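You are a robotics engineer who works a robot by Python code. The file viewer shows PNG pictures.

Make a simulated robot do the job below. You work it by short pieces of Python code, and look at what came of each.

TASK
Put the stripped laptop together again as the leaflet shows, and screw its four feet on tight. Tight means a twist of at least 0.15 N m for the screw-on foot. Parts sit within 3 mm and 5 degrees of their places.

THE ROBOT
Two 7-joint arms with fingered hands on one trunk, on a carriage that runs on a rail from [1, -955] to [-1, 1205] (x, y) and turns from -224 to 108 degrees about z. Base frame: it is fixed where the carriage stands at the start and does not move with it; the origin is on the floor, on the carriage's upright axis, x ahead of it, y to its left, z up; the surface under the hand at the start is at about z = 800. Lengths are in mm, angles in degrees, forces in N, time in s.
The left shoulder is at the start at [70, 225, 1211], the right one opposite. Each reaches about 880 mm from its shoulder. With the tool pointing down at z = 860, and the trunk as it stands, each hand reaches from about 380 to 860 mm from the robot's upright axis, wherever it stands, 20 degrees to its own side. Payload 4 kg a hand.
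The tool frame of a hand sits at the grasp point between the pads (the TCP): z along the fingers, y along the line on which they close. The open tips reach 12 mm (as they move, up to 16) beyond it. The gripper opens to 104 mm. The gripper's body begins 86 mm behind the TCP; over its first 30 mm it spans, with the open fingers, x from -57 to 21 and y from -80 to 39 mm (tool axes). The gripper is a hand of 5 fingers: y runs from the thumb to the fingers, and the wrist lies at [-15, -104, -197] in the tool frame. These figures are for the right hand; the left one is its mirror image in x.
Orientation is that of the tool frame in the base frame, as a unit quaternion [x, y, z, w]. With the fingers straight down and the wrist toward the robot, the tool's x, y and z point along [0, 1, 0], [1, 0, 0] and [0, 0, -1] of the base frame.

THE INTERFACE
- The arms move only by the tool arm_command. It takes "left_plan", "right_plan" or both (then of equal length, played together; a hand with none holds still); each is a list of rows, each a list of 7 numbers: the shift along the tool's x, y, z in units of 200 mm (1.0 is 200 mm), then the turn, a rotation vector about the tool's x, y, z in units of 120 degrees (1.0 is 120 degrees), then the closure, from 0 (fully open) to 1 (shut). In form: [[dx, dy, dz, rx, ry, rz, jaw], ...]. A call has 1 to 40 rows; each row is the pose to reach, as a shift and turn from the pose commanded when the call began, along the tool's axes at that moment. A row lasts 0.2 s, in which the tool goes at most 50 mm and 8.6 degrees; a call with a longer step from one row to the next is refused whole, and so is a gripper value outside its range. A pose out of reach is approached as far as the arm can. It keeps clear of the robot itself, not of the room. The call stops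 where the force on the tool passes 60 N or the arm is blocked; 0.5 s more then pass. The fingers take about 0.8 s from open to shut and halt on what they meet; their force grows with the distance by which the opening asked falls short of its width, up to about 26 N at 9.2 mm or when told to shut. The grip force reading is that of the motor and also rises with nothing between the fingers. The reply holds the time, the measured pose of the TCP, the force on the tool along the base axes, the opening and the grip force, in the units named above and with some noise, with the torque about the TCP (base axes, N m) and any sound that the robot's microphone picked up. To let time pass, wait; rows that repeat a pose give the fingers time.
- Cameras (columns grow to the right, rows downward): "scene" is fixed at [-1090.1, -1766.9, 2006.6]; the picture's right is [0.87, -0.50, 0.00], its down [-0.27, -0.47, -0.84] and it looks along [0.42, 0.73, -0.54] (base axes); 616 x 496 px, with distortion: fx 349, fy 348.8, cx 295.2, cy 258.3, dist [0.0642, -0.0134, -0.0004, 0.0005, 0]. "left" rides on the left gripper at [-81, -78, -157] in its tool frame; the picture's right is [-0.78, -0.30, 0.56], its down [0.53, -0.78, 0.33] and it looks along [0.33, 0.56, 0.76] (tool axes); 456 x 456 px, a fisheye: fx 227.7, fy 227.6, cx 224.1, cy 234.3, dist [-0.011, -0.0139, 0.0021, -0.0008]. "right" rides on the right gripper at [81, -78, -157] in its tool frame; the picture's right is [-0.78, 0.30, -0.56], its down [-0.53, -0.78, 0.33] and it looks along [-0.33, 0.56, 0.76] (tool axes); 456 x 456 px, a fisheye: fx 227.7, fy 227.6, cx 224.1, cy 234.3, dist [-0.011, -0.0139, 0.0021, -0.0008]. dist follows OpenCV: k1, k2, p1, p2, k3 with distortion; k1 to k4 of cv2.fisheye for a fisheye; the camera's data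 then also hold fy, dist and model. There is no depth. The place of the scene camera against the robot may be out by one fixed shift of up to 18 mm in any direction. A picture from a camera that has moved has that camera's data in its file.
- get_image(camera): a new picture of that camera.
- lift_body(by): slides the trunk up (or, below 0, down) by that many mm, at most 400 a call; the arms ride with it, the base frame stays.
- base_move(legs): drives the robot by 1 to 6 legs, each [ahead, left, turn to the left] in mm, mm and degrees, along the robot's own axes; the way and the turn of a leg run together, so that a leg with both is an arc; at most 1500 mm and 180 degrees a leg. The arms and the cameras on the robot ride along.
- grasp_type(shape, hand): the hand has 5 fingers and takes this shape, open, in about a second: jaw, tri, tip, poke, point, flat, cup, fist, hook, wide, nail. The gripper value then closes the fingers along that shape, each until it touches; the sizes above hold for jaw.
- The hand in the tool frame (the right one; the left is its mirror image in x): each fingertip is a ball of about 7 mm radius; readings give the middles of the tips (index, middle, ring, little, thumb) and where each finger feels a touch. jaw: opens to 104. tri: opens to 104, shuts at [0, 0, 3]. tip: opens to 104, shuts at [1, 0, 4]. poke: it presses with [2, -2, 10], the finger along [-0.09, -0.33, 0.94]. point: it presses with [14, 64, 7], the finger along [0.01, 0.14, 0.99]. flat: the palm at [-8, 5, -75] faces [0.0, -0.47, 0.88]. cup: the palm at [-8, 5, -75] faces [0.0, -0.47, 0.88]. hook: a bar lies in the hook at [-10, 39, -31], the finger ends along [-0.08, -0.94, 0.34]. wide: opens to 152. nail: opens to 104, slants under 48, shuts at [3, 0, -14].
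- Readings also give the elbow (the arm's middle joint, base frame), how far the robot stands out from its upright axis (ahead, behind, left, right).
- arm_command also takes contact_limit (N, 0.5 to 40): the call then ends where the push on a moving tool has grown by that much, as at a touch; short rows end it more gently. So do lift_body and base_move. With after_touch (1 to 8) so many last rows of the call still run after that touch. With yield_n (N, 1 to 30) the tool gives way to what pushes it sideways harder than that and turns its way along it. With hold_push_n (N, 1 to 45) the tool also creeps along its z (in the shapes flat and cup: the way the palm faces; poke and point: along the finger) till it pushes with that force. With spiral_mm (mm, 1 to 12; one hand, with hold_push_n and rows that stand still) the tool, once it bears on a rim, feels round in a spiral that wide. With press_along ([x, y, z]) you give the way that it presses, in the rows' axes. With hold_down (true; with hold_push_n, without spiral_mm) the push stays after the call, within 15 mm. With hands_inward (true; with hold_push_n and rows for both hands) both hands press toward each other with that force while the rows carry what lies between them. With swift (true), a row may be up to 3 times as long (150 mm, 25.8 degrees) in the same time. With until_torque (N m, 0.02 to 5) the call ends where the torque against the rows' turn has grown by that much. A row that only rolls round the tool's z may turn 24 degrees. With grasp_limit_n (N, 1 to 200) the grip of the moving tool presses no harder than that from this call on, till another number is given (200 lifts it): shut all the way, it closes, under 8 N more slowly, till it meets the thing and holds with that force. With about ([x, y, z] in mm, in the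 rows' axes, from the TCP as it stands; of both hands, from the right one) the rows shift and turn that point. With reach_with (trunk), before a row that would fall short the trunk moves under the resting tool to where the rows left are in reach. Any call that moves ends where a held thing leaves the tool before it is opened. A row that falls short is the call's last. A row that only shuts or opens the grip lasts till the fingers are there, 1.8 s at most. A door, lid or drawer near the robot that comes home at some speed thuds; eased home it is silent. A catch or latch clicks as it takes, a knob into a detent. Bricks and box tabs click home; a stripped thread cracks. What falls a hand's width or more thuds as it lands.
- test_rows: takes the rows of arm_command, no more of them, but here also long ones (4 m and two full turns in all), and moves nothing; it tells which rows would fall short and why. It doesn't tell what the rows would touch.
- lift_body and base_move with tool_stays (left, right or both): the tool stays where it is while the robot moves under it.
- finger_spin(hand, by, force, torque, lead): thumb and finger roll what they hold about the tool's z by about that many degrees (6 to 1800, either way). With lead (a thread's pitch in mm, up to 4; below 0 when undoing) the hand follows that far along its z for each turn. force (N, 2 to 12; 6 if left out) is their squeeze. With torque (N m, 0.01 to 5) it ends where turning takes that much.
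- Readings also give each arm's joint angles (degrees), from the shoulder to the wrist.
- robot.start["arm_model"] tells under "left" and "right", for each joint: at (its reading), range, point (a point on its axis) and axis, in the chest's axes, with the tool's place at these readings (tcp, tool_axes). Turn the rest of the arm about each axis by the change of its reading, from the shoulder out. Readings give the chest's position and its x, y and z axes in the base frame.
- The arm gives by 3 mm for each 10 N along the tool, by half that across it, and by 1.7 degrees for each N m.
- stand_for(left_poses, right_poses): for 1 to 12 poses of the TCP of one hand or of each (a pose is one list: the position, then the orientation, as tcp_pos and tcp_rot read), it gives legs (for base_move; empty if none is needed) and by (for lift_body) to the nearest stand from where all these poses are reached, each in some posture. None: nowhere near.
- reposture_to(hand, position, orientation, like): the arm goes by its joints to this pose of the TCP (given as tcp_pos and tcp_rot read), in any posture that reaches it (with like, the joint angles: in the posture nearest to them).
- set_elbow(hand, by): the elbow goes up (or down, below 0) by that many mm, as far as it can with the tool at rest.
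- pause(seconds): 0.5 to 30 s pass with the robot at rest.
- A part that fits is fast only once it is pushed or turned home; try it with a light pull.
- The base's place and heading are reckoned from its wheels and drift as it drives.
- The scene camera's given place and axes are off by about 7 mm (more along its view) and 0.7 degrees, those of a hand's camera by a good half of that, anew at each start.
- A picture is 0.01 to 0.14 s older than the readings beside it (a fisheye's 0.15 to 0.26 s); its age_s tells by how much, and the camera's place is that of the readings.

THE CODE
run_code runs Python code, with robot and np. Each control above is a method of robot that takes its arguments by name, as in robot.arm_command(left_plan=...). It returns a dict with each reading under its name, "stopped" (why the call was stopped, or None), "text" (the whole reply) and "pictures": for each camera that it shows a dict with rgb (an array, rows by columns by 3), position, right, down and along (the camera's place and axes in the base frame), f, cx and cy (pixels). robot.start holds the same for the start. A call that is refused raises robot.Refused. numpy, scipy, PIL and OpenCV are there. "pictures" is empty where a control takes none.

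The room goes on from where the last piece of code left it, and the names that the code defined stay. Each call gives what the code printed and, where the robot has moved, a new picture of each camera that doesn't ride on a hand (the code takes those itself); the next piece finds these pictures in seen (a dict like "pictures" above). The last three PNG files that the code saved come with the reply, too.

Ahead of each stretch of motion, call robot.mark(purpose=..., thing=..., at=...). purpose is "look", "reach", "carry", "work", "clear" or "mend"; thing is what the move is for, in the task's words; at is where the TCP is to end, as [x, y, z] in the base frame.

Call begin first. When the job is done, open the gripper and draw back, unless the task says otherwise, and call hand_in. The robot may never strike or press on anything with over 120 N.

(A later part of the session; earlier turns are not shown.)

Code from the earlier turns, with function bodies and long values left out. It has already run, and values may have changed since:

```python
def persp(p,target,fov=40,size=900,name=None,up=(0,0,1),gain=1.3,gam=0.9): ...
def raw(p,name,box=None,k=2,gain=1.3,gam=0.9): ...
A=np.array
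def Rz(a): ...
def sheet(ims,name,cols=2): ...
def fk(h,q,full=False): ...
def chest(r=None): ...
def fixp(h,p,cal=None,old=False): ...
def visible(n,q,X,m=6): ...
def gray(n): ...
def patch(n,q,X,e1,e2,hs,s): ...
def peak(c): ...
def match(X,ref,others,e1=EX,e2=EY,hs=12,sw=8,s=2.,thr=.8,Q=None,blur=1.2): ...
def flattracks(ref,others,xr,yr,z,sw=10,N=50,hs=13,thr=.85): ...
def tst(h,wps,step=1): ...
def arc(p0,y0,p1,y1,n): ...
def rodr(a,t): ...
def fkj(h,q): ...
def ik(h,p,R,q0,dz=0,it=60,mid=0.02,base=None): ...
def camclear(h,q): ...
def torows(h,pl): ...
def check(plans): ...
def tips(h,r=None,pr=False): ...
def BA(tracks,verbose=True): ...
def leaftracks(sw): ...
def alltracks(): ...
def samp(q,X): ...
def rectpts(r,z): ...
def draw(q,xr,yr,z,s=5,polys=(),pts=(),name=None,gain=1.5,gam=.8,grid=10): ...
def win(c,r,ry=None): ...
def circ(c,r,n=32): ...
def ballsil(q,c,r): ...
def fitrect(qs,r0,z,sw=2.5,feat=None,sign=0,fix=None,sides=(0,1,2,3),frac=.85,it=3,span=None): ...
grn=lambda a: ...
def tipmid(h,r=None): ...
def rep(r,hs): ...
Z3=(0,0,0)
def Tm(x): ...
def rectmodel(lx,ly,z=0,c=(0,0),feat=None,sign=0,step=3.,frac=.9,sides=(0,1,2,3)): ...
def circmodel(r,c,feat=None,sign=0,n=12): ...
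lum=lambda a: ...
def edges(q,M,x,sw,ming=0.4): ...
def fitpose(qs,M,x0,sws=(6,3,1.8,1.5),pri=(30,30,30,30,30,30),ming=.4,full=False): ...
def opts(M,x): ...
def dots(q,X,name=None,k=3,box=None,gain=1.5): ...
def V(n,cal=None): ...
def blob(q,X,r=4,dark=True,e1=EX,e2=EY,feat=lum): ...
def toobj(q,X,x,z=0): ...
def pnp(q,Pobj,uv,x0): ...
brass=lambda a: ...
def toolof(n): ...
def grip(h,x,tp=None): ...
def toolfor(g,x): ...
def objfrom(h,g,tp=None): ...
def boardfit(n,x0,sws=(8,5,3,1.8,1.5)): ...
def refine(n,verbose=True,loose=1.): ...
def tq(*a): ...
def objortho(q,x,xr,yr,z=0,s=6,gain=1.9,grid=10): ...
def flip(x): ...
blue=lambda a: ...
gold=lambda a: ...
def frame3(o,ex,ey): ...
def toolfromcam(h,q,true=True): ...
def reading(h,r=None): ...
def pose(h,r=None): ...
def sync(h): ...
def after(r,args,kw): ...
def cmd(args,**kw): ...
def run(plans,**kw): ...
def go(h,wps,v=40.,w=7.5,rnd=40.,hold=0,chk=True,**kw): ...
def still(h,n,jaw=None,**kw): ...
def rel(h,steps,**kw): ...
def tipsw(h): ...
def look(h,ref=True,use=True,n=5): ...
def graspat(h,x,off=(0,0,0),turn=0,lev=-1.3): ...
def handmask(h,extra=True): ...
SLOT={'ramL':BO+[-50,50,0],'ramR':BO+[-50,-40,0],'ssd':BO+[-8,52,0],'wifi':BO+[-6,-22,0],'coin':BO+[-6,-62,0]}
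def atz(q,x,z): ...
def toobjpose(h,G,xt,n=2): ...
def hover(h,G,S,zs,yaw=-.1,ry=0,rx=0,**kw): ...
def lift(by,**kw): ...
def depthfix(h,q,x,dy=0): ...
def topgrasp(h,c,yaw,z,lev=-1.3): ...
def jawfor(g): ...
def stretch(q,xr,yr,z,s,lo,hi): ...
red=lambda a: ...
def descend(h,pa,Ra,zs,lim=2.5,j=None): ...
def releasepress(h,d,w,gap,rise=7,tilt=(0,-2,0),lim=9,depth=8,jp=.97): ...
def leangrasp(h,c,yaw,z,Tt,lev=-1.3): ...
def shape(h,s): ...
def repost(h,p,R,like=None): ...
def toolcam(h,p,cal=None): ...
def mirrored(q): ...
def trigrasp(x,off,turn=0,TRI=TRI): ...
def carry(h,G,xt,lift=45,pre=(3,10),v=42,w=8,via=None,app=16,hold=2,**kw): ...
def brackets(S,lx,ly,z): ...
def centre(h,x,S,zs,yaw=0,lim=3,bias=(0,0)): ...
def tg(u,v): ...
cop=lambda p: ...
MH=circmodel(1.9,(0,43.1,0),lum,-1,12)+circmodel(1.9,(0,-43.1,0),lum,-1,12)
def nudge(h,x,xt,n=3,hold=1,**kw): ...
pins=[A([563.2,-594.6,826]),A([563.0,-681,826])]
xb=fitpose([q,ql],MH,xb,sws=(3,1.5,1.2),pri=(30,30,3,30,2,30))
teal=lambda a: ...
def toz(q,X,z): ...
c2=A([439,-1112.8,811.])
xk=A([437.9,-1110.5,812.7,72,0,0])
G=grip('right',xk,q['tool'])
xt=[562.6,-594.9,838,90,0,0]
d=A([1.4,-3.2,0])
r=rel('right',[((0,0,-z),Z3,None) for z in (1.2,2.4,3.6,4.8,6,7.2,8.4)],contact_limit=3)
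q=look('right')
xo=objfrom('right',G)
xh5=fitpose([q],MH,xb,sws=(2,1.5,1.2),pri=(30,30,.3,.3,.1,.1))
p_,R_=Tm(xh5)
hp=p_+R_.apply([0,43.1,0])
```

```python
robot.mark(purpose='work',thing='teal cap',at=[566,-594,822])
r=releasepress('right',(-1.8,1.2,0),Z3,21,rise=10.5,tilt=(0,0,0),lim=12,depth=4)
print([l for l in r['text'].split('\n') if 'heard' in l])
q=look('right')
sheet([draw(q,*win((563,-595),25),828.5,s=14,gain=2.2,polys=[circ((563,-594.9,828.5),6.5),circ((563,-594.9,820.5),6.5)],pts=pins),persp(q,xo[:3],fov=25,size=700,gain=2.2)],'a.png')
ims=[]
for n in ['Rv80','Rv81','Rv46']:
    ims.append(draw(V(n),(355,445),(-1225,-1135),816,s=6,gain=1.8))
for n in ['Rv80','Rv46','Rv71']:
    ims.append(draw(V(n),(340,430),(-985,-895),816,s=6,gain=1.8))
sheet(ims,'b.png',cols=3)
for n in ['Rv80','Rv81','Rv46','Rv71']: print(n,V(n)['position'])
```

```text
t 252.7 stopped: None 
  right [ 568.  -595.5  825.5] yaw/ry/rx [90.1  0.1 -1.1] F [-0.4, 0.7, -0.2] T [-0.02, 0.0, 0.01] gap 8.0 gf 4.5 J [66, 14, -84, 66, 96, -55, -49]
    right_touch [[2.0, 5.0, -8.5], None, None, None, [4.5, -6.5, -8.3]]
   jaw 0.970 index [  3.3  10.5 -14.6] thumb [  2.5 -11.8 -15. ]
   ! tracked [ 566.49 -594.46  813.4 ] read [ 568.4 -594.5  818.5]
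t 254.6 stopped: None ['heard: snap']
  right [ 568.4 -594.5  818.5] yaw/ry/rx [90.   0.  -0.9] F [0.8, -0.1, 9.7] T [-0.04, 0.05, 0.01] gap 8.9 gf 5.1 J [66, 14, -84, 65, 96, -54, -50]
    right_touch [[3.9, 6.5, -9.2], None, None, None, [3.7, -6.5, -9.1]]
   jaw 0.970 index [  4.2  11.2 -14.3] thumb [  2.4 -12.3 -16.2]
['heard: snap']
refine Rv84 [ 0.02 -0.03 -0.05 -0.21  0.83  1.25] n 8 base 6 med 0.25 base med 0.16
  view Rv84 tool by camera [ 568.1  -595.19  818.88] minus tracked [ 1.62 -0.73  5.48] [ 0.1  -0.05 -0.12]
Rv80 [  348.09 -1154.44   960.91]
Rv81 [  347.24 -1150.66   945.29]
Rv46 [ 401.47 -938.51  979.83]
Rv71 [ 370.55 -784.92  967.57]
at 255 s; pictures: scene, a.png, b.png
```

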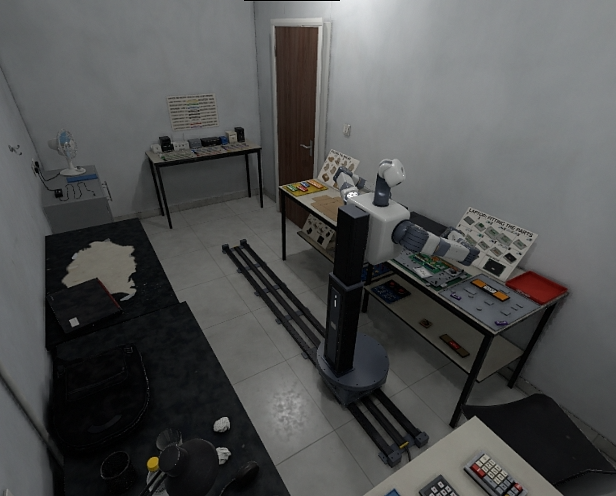

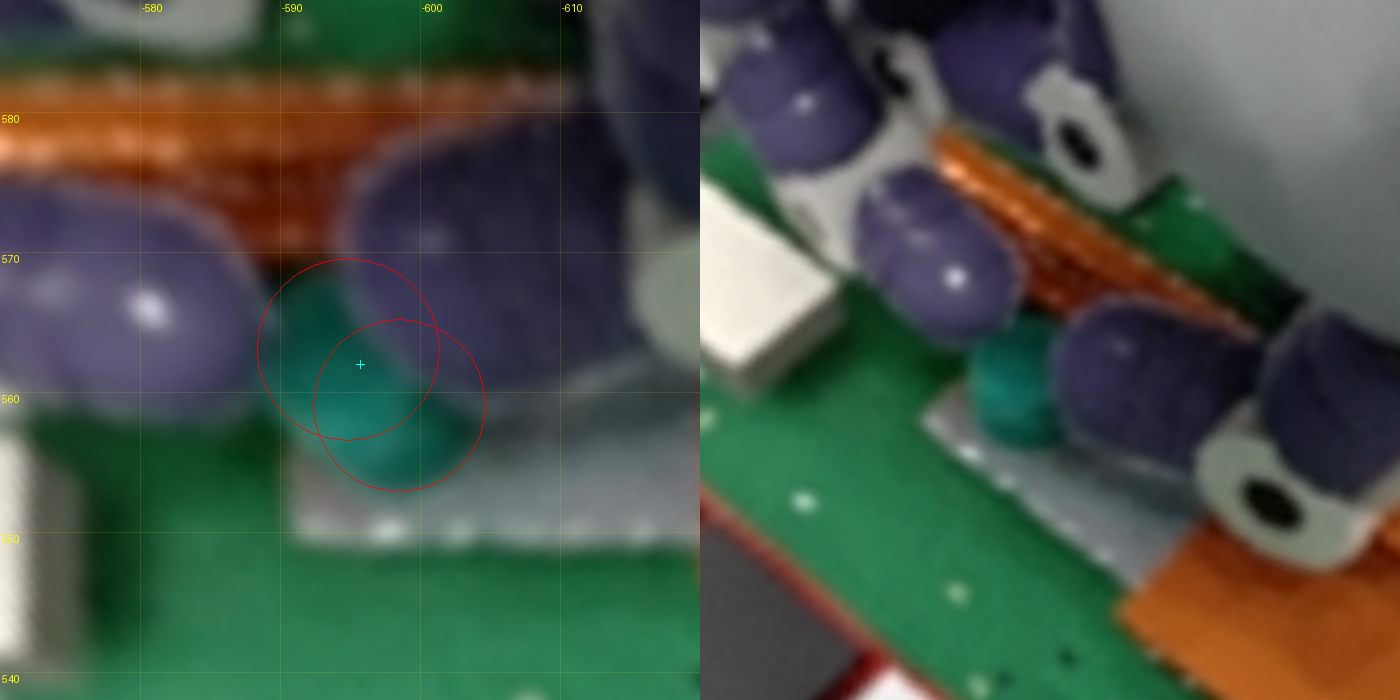

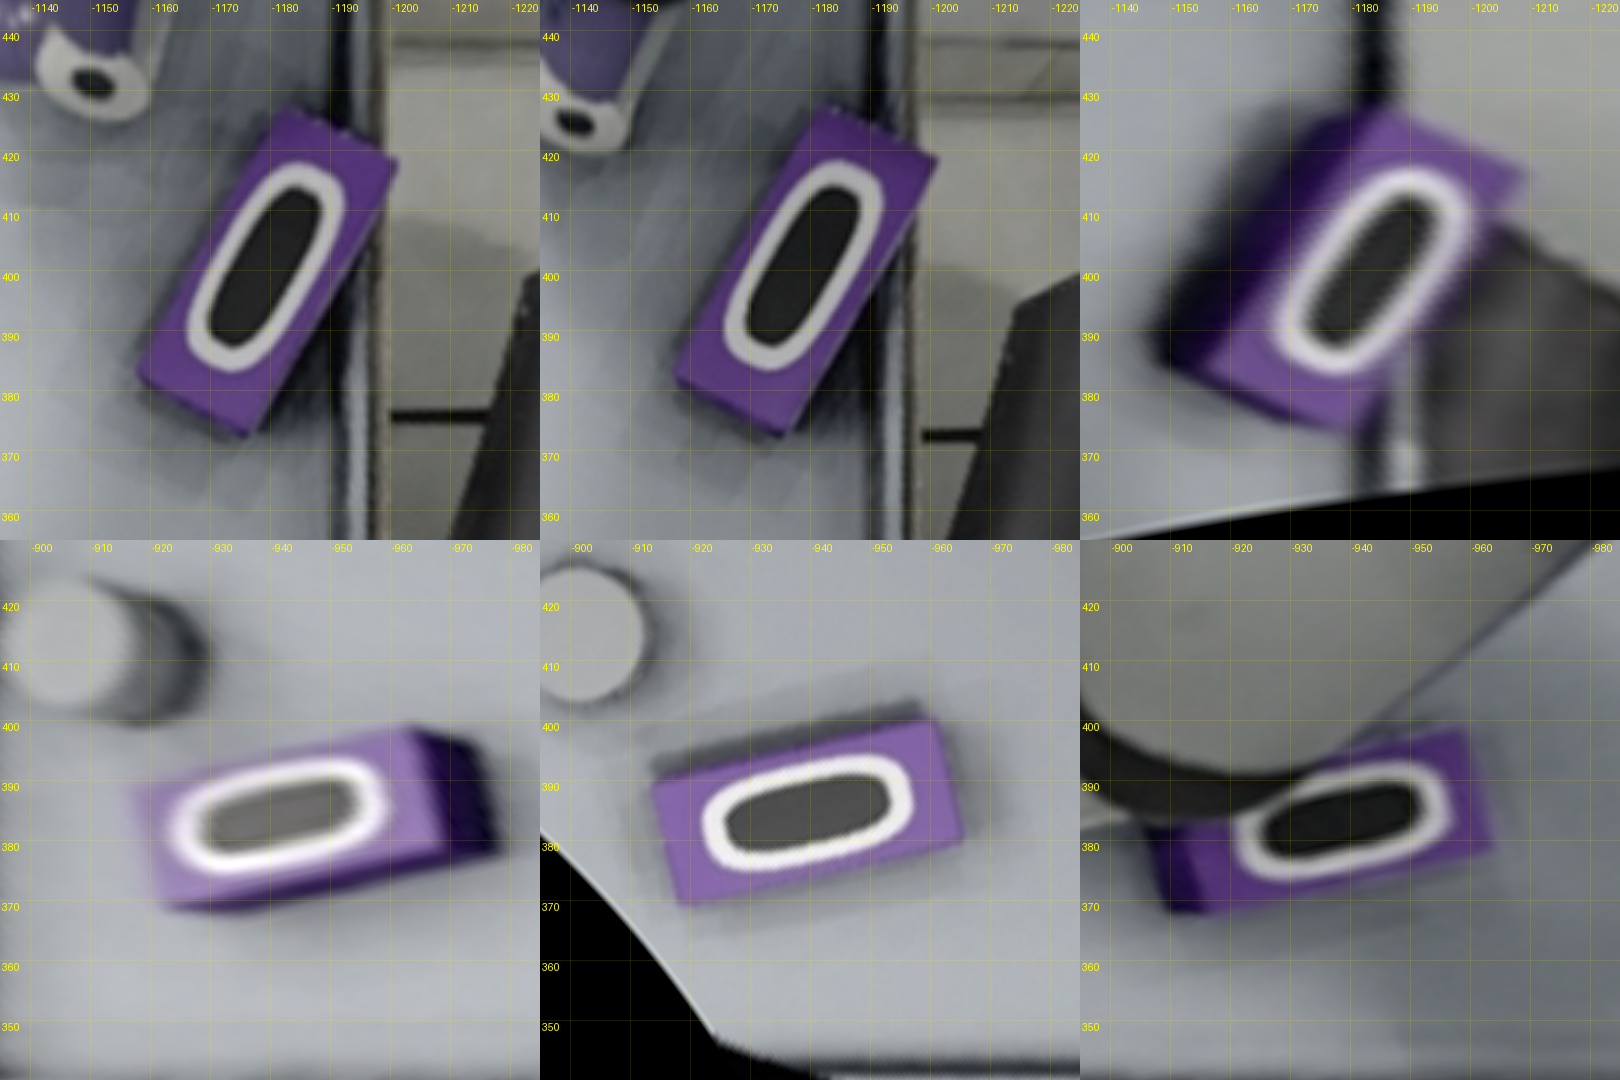

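```python
def stadium(lx,ly,feat,sign,n=28,z=0):
    r=lx/2;h=ly/2-r;M=[]
    for s in (1,-1):
        for a in np.linspace(0,np.pi,9):
            nn=A([np.cos(a),np.sin(a),0])*s;M.append((A([0,h*s,z])+r*nn,nn,A([-nn[1],nn[0],0])*.3,feat,sign))
        for y in np.linspace(-h,h,7)[1:-1]: M.append((A([r*s,y,z]),A([s,0,0.]),A([0,1.,0]),feat,sign))
    return M
qa=V('Rv46');xsA=A([384.8,-939.3,813,12.5,0,0])
sheet([objortho(qa,xsA,(-16,16),(-30,30),s=16)],'a.png')
for L_,W_ in ((36,17.5),):
    MSp=stadium(W_,L_,lambda a:a[...,1],1)+stadium(W_-7.5,L_-7.5,lambda a:a[...,1],-1)
    xsA=fitpose([V('Rv46'),V('Rv80'),V('Rv71')],MSp,xsA,sws=(3,2,1.5),pri=(30,30,30,30,.1,.1))
sheet([objortho(V(n),xsA,(-16,16),(-30,30),s=14) for n in ('Rv46','Rv80','Rv71')],'a.png',cols=1)
```

```text
Traceback (most recent call last):
  File "code145", line 9, in <module>
    sheet([objortho(qa,xsA,(-16,16),(-30,30),s=16)],'a.png')
    ~~~~~^^^^^^^^^^^^^^^^^^^^^^^^^^^^^^^^^^^^^^^^^^^^^^^^^^^
  File "code13", line 3, in sheet
    w=max(i.width for i in ims);h=max(i.height for i in ims);rows=-(-len(ims)//cols)
  File "code13", line 3, in <genexpr>
    w=max(i.width for i in ims);h=max(i.height for i in ims);rows=-(-len(ims)//cols)
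          ^^^^^^^
AttributeError: 'dict' object has no attribute 'width'
at 255 s; pictures: none, as the robot has not moved
```

```python
def oo(q,x,xr,yr,s=12,gain=1.8,polys=()):
    p,R=Tm(x);q2=dict(q);q2['position']=R.inv().apply(q['position']-p)
    for k in ('right','down','along'): q2[k]=R.inv().apply(q[k])
    return draw(q2,xr,yr,0.,s=s,gain=gain,polys=polys)
g_=lambda a:a[...,1]
MSp=stadium(17.5,36,g_,1)+stadium(10,28.5,g_,-1)
xsA=fitpose([V('Rv46'),V('Rv80'),V('Rv71')],MSp,xsA,sws=(3,2,1.5),pri=(30,30,30,30,.1,.1))
xsB=fitpose([V('Rv46'),V('Rv80'),V('Rv81')],MSp,[400,-1179,818,62,0,-10],sws=(4,3,2,1.5))
R0r=rectpts((0,0,0,21,48),0)
sheet([oo(V(n),xsA,(-16,16),(-30,30),s=10,polys=[R0r]) for n in ('Rv46','Rv80','Rv71')]+[oo(V(n),xsB,(-16,16),(-30,30),s=10,polys=[R0r]) for n in ('Rv46','Rv80','Rv81')],'a.png',cols=3)
```

```text
fit [ 383.9  -939.76  814.73   11.59    0.     -0.01] n 168 med 0.37 inl 0.64
fit [  399.3  -1178.27   819.31    59.46     2.15    -7.79] n 168 med 0.37 inl 0.62
at 255 s; pictures: a.png
```

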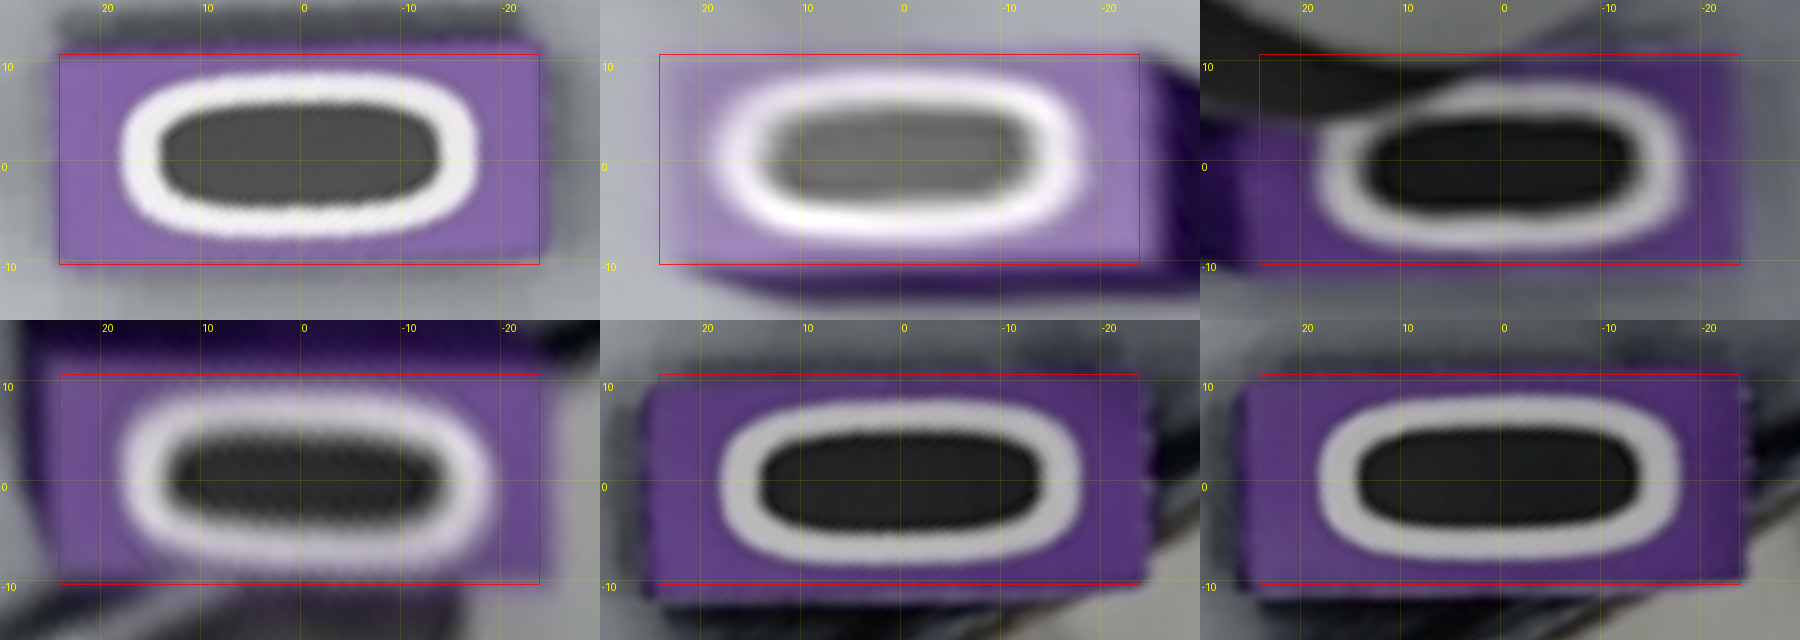

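```python
def superel(a,b,e,feat,sign,n=40,z=0):
    t=np.linspace(0,2*np.pi,2000);P=np.c_[a*np.sign(np.cos(t))*np.abs(np.cos(t))**(2/e),b*np.sign(np.sin(t))*np.abs(np.sin(t))**(2/e),0*t+z]
    s=np.r_[0,np.cumsum(np.linalg.norm(np.diff(P,axis=0),axis=1))];M=[]
    for u in np.linspace(0,s[-1],n,endpoint=False):
        f=lambda u:A([np.interp(u%s[-1],s,P[:,k]) for k in range(3)]);p=f(u);T=f(u+.3)-f(u-.3);T/=np.linalg.norm(T)
        M.append((p,A([T[1],-T[0],0]),T*.5,feat,sign))
    return M
MSp=superel(8.3,18,3.2,g_,1)+superel(5.2,14,3.2,g_,-1,30)
xsA=fitpose([V('Rv46'),V('Rv80'),V('Rv71')],MSp,xsA,sws=(2,1.5,1.2),pri=(30,30,30,30,.1,.1))
xsB=fitpose([V('Rv46'),V('Rv80'),V('Rv81')],MSp,[399.3,-1178.3,819.3,60,0,-15],sws=(3,2,1.5,1.2))
R0r=rectpts((0,0,0,22,50),0);ring=A([m[0] for m in MSp[:40]])
sheet([oo(V(n),xsA,(-16,16),(-30,30),s=10,polys=[R0r,ring]) for n in ('Rv46','Rv80','Rv71')]+[oo(V(n),xsB,(-16,16),(-30,30),s=10,polys=[R0r,ring]) for n in ('Rv46','Rv80','Rv81')],'a.png',cols=3)
sheet([draw(V(n),*win(SLOT[s],22,35),815.8,s=9,gain=1.8,polys=[brackets(SLOT[s],22,50,815.8)]) for n,s in (('Rv44','spkR'),('Rv71','spkR'),('Rv79','spkR'),('Rv56','spkL'),('Lv69','spkL'),('Rv84','spkL'))],'b.png',cols=3)
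```

```text
fit [ 384.21 -939.67  814.77   12.23    0.     -0.02] n 210 med 0.22 inl 0.85
fit [  399.36 -1178.3    819.31    60.45     3.75    -9.91] n 210 med 0.24 inl 0.90
at 255 s; pictures: a.png, b.png
```

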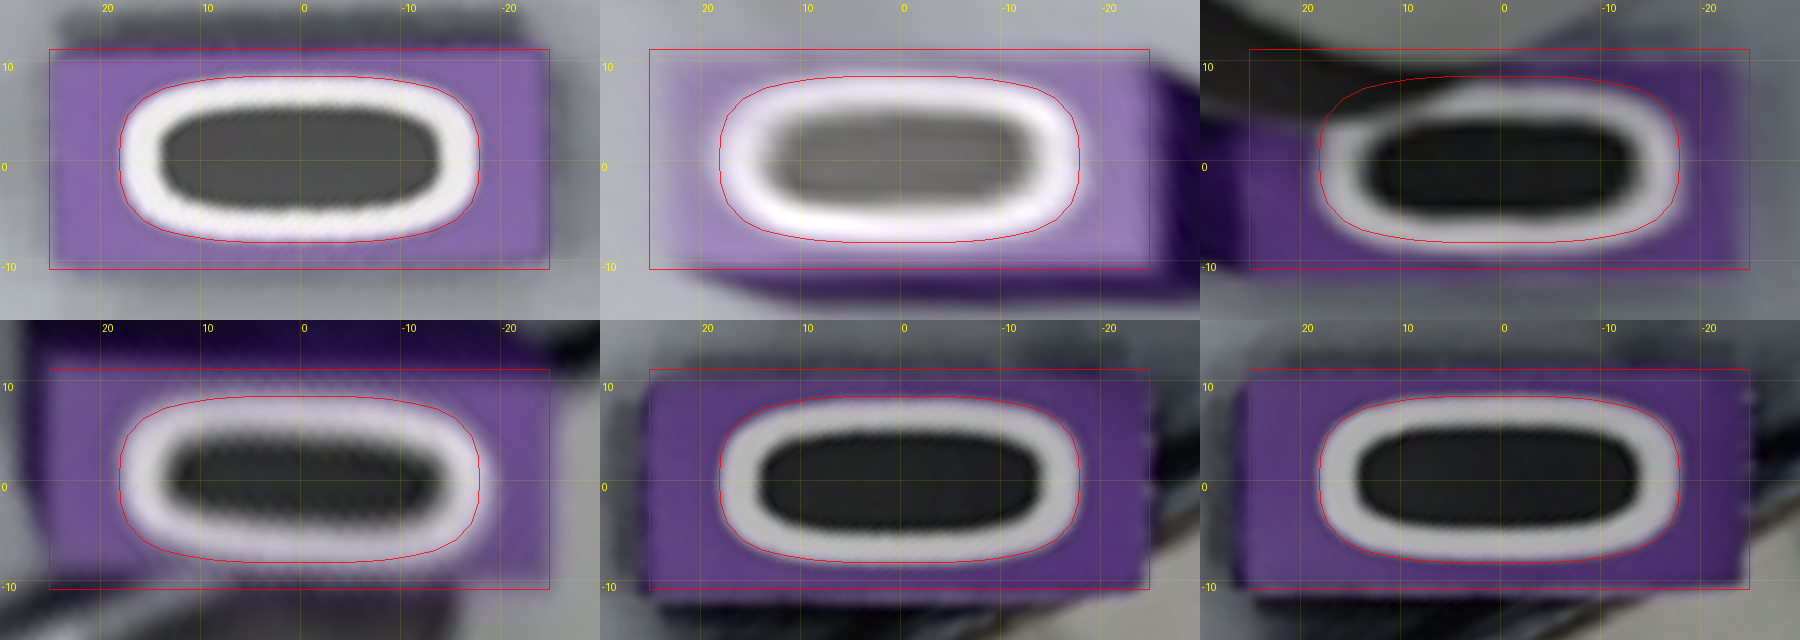

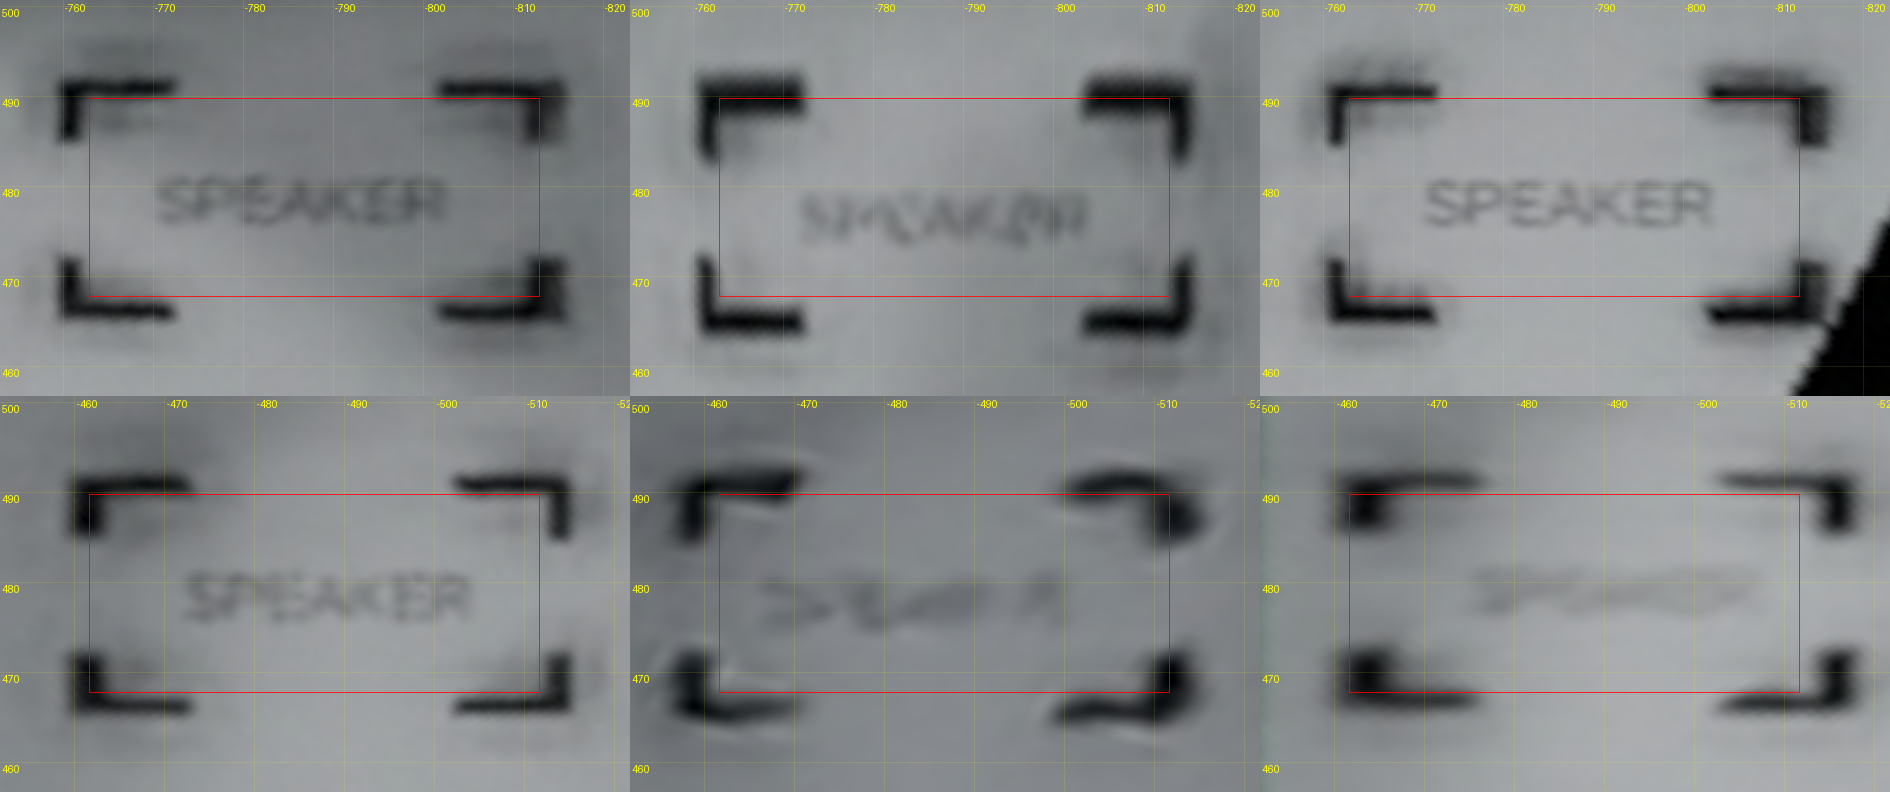

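```python
SLOT['spkR']=(478.5,-788.2);SLOT['spkL']=(478.6,-486.9)
p,R=pose('right');p=p.copy()
pg,Rg=graspat('right',xsA,(0,0,-10.2),0,lev=0)
pT,RT=topgrasp('right',SLOT['spkL'],0,812,lev=0)
print(tst('right',[(p+[0,0,40],R),(pg+[0,0,50],Rg),(pg,Rg),(pg+[0,0,60],Rg),(pT+[0,0,50],RT),(pT,RT)]))
robot.mark(purpose='clear',thing='teal cap',at=[566,-600,850])
r=rel('right',[((0,0,5.5),Z3,jawfor(24)),((0,0,10),Z3,jawfor(26))])
robot.mark(purpose='reach',thing='speaker',at=[float(v) for v in pg])
p,R=pose('right')
r=go('right',[(p+[-6,-10,26],Rz(-5)*R,jawfor(32)),(pg+[20,36,58],Rz(6)*Rg,jawfor(33)),(pg+[0,0,20],Rg,jawfor(33))],v=45,w=8.3,rnd=30,hold=2)
q=look('right')
xa=fitpose([q],MSp,xsA,sws=(4,3,1.5,1.2),pri=(30,30,.1,30,.1,.1))
print(tipsw('right')[[0,4]],tipmid('right'))
draw(q,*win(xa,40),xa[2],s=8,gain=1.8,name='a.png',polys=[rectpts((xa[0],xa[1],xa[3],22,50),xa[2])]);raw(q,'b.png')
```

```text
every row is in reach
   ! tracked [ 568.1  -595.19  828.88] read [ 565.9 -595.1  822.4]
t 255.5 stopped: None 
  right [ 565.9 -595.1  822.4] yaw/ry/rx [90.1  0.1 -1.1] F [-0.9, 0.1, -0.4] T [0.06, -0.01, -0.04] gap 25.0 gf 0.1 J [66, 14, -84, 66, 96, -55, -50]
   jaw 0.745 index [  3.   20.1 -14.8] thumb [  2.4 -19.7 -14.8]
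   ! tracked [ 385.74 -942.    818.37] read [ 386.2 -943.1  814.1]
t 258.4 stopped: None 
  right [ 386.2 -943.1  814.1] yaw/ry/rx [12.5 -0.1  0.1] F [-0.6, -0.1, 1.0] T [0.02, -0.02, 0.0] gap 32.3 gf 0.0 J [39, 82, -81, 128, 19, -40, 64]
    right_mean force [-0.08, 0.1, -0.44]
   jaw 0.681 index [  1.8  23.5 -14.5] thumb [  1.2 -24.5 -14.7]
refine Rv85 [-0.01 -0.03  0.19  1.8   2.09  0.13] n 57 base 12 med 0.23 base med 0.45
  view Rv85 tool by camera [ 385.51 -944.14  814.02] minus tracked [-0.23 -2.14 -4.35] [0.06 0.02 0.4 ]
fit [ 383.54 -939.34  814.75   12.66    0.02   -0.01] n 70 med 0.15 inl 0.96
[[ 408.05 -937.25  828.51]
 [ 361.35 -948.33  828.72]] [  1.5  -0.5 -14.6]
at 258 s; pictures: scene, a.png, b.png
```

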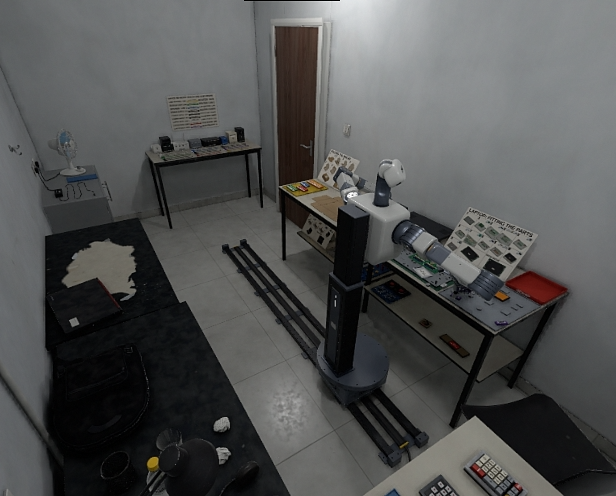

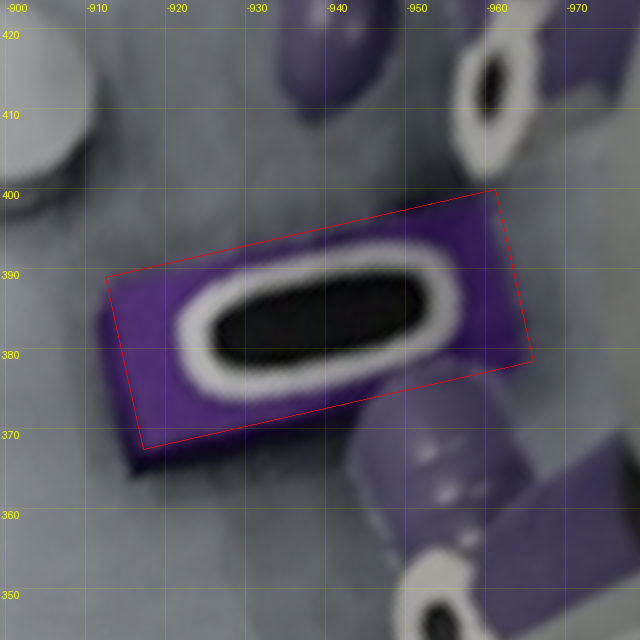

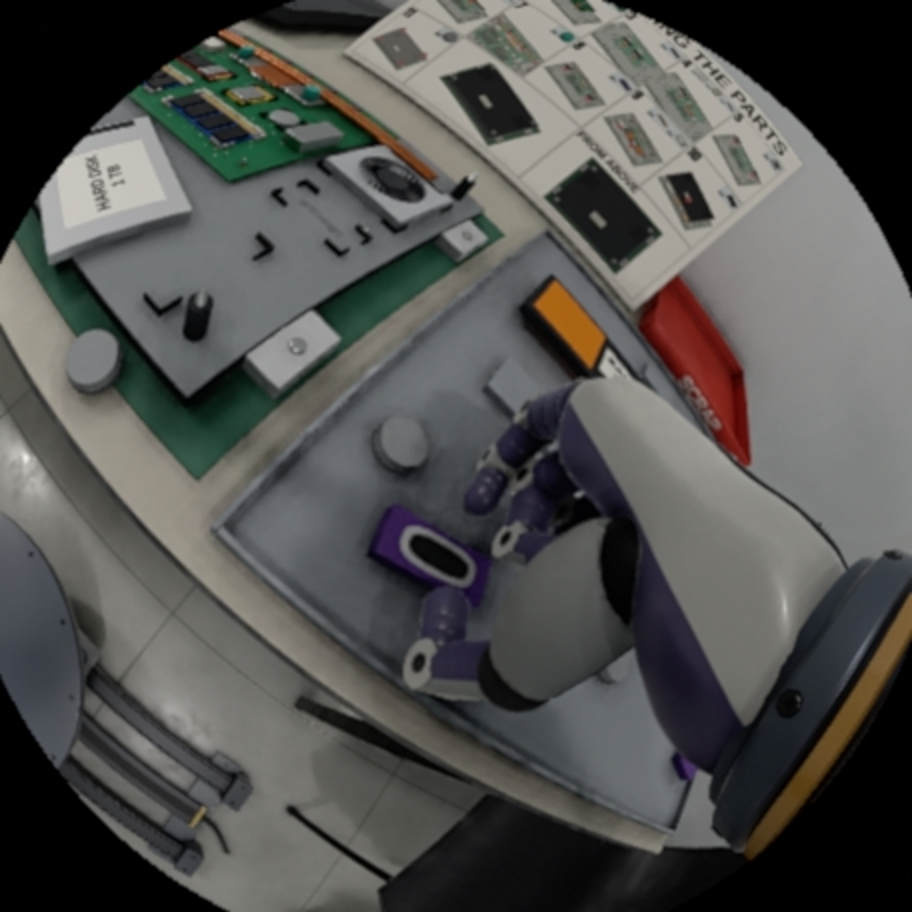

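```python
d=A([-0.9,3.2,0]);w=(0,2,0)
r=rel('right',[(d+[0,0,-2],w,None),(d+[0,0,-7],w,jawfor(30))])
r=rel('right',[((0,0,-z),Z3,None) for z in (2.5,4.5,6,7.3)],contact_limit=2.5)
r=still('right',3,1.0,grasp_limit_n=6)
q=look('right')
xa=fitpose([q],MSp,xa,sws=(3,1.5,1.2),pri=(30,30,.1,30,1,1));G=grip('right',xa,q['tool']);print(G[0],G[1].as_euler('zyx',degrees=True))
draw(q,*win(xa,35),xa[2],s=9,gain=1.8,name='a.png',polys=[rectpts((xa[0],xa[1],xa[3],22,50),xa[2])])
```

```text
t 259.2 stopped: None 
  right [ 384.6 -938.1  806.9] yaw/ry/rx [12.6  2.3 -0.1] F [1.0, 0.3, -0.1] T [0.02, -0.01, -0.01] gap 31.0 gf 0.0 J [40, 80, -81, 127, 23, -41, 62]
   jaw 0.708 index [  2.   21.8 -13.8] thumb [  2.2 -22.5 -15.2]
t 260.5 stopped: None 
  right [ 385.9 -939.   799. ] yaw/ry/rx [12.3  2.2 -0.2] F [0.7, 0.0, 0.0] T [-0.01, -0.03, 0.01] gap 31.0 gf 0.1 J [39, 80, -81, 126, 21, -41, 63]
   jaw 0.708 index [  2.   21.8 -13.8] thumb [  2.2 -22.5 -15.2]
t 262.2 stopped: None 
  right [ 385.6 -938.6  799.2] yaw/ry/rx [12.7  2.2  0. ] F [-0.3, -0.7, -0.3] T [0.0, 0.01, 0.04] gap 17.5 gf 6.2 J [39, 80, -81, 126, 21, -41, 63]
    right_mean force [0.13, -0.06, 0.28]
    right_touch [[0.0, 11.2, -10.5], None, None, None, [1.9, -10.3, -13.3]]
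   jaw 1.000 index [  2.9  16.2 -14.6] thumb [  2.3 -17.4 -15. ]
refine Rv86 [-0.07 -0.07  0.12  1.03  2.25 -0.45] n 48 base 12 med 0.28 base med 0.47
  view Rv86 tool by camera [ 383.56 -941.32  799.59] minus tracked [-1.05 -0.38 -0.13] [-0.21  0.13 -0.03]
fit [ 383.51 -939.25  814.73   12.18    1.03    0.43] n 67 med 0.13 inl 0.96
[  2.11  -0.16 -15.14] [-90.41  -0.34 178.77]
at 262 s; pictures: scene, a.png
```

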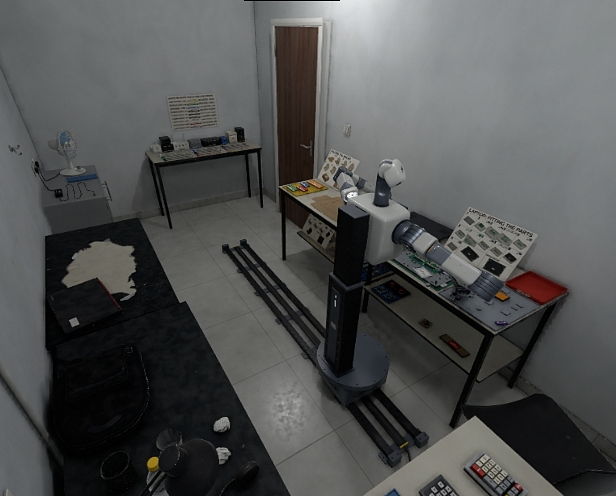

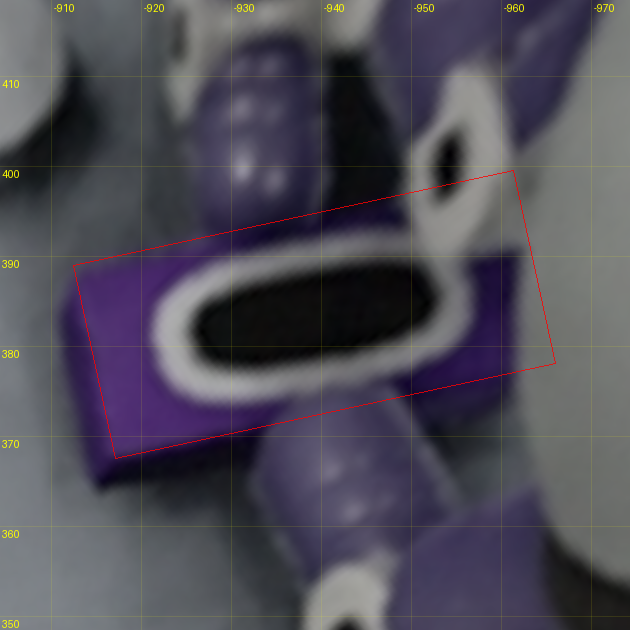

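```python
xa0=xa.copy();xa0[4:]=0;G=grip('right',xa0,q['tool'])
S=SLOT['spkL'];xt=[S[0],S[1],833,0,0,0]
robot.mark(purpose='carry',thing='speaker',at=[479,-489,807])
r=carry('right',G,xt,lift=54,pre=(4,14),v=45,w=8,app=14)
q=look('right');ql=look('left',use=False)
xa=fitpose([q],MSp,objfrom('right',G),sws=(3,1.5,1.2),pri=(30,30,.3,30,3,3));print(grip('right',xa,q['tool'])[0])
xb_=fitpose([q,ql],MSp,xa,sws=(2,1.5,1.2))
sheet([draw(qq,*win(S,30,40),815.8,s=9,gain=1.8,polys=[brackets(S,22,50,815.8)]) for qq in (q,ql)],'a.png')
```

```text
t 265.7 stopped: None 
  right [ 480.  -489.9  818.7] yaw/ry/rx [0.5 2.  0.1] F [-0.1, -0.1, 0.0] T [0.01, -0.01, -0.01] gap 17.4 gf 5.9 J [55, -3, -87, 85, 20, -89, 86]
    right_mean force [0.3, 0.18, 0.13]
    right_touch [[1.3, 11.2, -11.2], None, None, None, [2.3, -10.8, -11.5]]
   jaw 1.000 index [  3.2  15.8 -13.3] thumb [  2.3 -17.4 -15. ]
refine Rv87 [ 0.1   0.02  0.03 -0.6  -0.79  0.48] n 40 base 1 med 0.22 base med 0.07
  view Rv87 tool by camera [ 480.02 -488.93  819.39] minus tracked [1.81 0.   1.53] [-0.23 -0.03 -0.17]
refine Lv88 [ 0.1  -0.    0.1  -0.36  1.11  0.76] n 13 base 1 med 0.32 base med 1.23
  view Lv88 tool by camera [ 503.14 -318.41  901.88] minus tracked [3.14 1.59 1.88] [ 0.17  0.01 -0.23]
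fit [ 480.58 -486.65  834.47    0.33    2.71    1.59] n 70 med 0.11 inl 0.99
[  2.3    0.02 -15.1 ]
fit [ 479.52 -485.45  836.78    1.5     4.94    3.03] n 140 med 0.12 inl 0.99
at 266 s; pictures: scene, a.png
```

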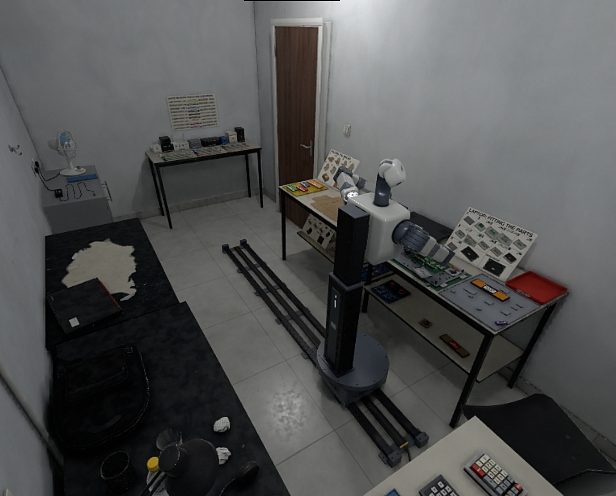

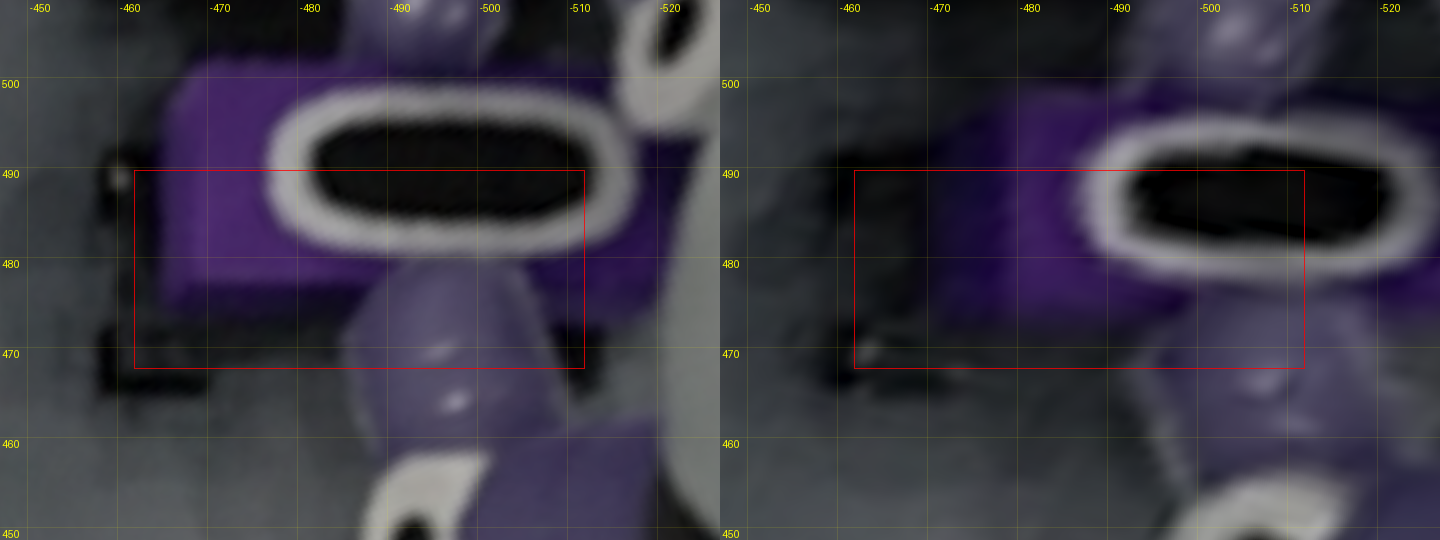

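```python
d=A([-1.6,0.1,0]);w=(-0.8,-1.0,-0.3)
r=rel('right',[(d+[0,0,-z],w,None) for z in (2,4.5,6.5,8,9.5,11,12.5,14)],contact_limit=2.5)
print([l for l in r['text'].split('\n') if 'heard' in l])
q=look('right');ql=look('left',use=False)
xa=fitpose([q],MSp,objfrom('right',G),sws=(3,1.5,1.2),pri=(30,30,.3,30,3,3));print(grip('right',xa,q['tool'])[0])
sheet([draw(qq,*win(S,30,40),815.8,s=9,gain=2.6,polys=[brackets(S,22,50,815.8)]) for qq in (q,ql)],'a.png')
```

```text
t 267.4 stopped: stopped in row 6 (right hand): the force on the tool changed by as much as was asked; the commanded pose now lies on the row's line, as far along as the tool got 
  right [ 477.8 -487.2  811.1] yaw/ry/rx [ 0.3  1.1 -0.4] F [0.9, 0.4, 0.3] T [0.02, 0.05, 0.03] gap 17.7 gf 6.5 J [54, -4, -88, 84, 18, -89, 86]
    right_touch [[0.6, 11.0, -10.7], None, None, None, [2.6, -10.7, -12.9]]
   jaw 1.000 index [  3.2  15.8 -14.4] thumb [  1.7 -17.1 -14.6]
[]
refine Rv89 [ 0.02  0.    0.05 -0.79 -0.74 -0.61] n 41 base 1 med 0.22 base med 0.07
  view Rv89 tool by camera [ 478.13 -486.59  811.74] minus tracked [0.14 0.89 0.45] [ 0.03  0.08 -0.02]
refine Lv90 [ 0.06 -0.03  0.16 -0.37  1.2   0.73] n 17 base 1 med 0.23 base med 1.35
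  view Lv90 tool by camera [ 503.07 -318.15  901.61] minus tracked [3.07 1.85 1.61] [ 0.1   0.09 -0.19]
fit [ 478.37 -484.76  826.81    1.19    1.53    2.6 ] n 70 med 0.12 inl 0.99
[  1.74  -0.06 -15.09]
at 267 s; pictures: scene, a.png
```

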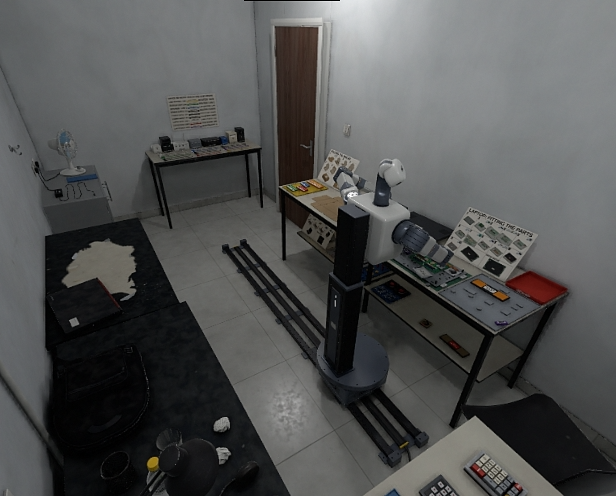

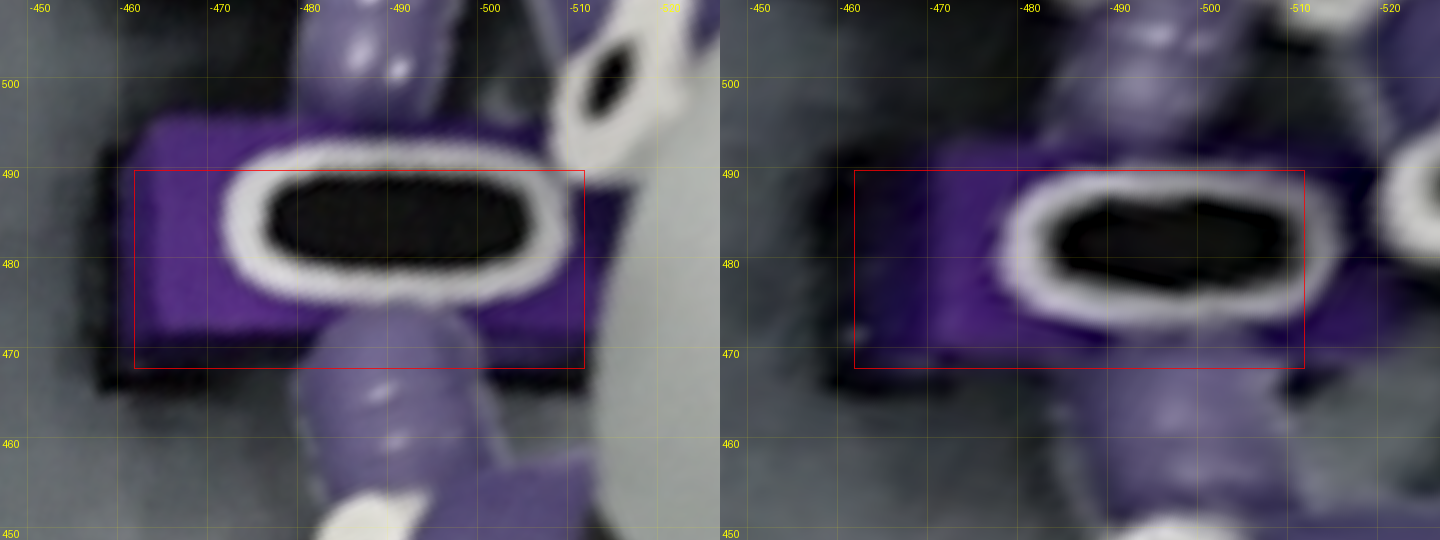

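```python
d=A([0.3,-1.8,0]);w=(-1,0,-0.7)
r=rel('right',[(d*.6+[0,0,0.8],w,None),(d+[0,0,0.6],w,None)])
r=rel('right',[((0,0,-z),Z3,None) for z in (1.2,2.5,3.8,5,6.2,7.4)],contact_limit=2.5)
print([l for l in r['text'].split('\n') if 'heard' in l])
q=look('right');ql=look('left',use=False)
xa=fitpose([q],MSp,objfrom('right',G),sws=(3,1.5,1.2),pri=(30,30,.3,30,3,3));print(grip('right',xa,q['tool'])[0])
sheet([draw(qq,*win(S,30,40),815.8,s=9,gain=2.6,polys=[brackets(S,22,50,815.8)]) for qq in (q,ql)],'a.png')
```

```text
t 268.0 stopped: None 
  right [ 478.1 -489.2  811.4] yaw/ry/rx [-0.6  1.2 -1.5] F [-0.1, 0.2, 0.1] T [0.01, 0.03, -0.03] gap 17.8 gf 6.1 J [54, -5, -88, 84, 18, -90, 86]
    right_touch [[0.0, 11.0, -10.2], None, None, None, [1.2, -11.6, -13.0]]
   jaw 1.000 index [  3.2  15.8 -14.4] thumb [  1.7 -17.1 -14.6]
t 269.1 stopped: stopped in row 3 (right hand): the force on the tool changed by as much as was asked; the commanded pose now lies on the row's line, as far along as the tool got 
  right [ 478.2 -489.2  811. ] yaw/ry/rx [-0.6  1.1 -1.5] F [1.2, 0.2, 0.2] T [-0.04, -0.02, -0.01] gap 17.8 gf 5.8 J [54, -5, -88, 84, 18, -90, 86]
    right_touch [[-0.4, 10.9, -10.0], None, None, None, [1.3, -12.1, -12.8]]
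   jaw 1.000 index [  3.2  15.8 -14.4] thumb [  1.7 -17.1 -14.6]
[]
refine Rv91 [ 0.12  0.01 -0.04 -1.2  -0.52 -1.1 ] n 41 base 1 med 0.21 base med 0.14
  view Rv91 tool by camera [ 477.72 -488.83  811.11] minus tracked [-0.68  0.92  0.17] [ 0.04  0.1  -0.09]
refine Lv92 [ 0.06  0.01  0.13 -0.31  1.54  0.62] n 17 base 1 med 0.22 base med 0.95
  view Lv92 tool by camera [ 503.11 -317.78  901.63] minus tracked [3.11 2.22 1.63] [ 0.11  0.04 -0.2 ]
fit [ 477.74 -486.5   826.15    0.65    1.48   -0.96] n 69 med 0.12 inl 0.97
[  1.94  -0.31 -15.1 ]
at 269 s; pictures: scene, a.png
```

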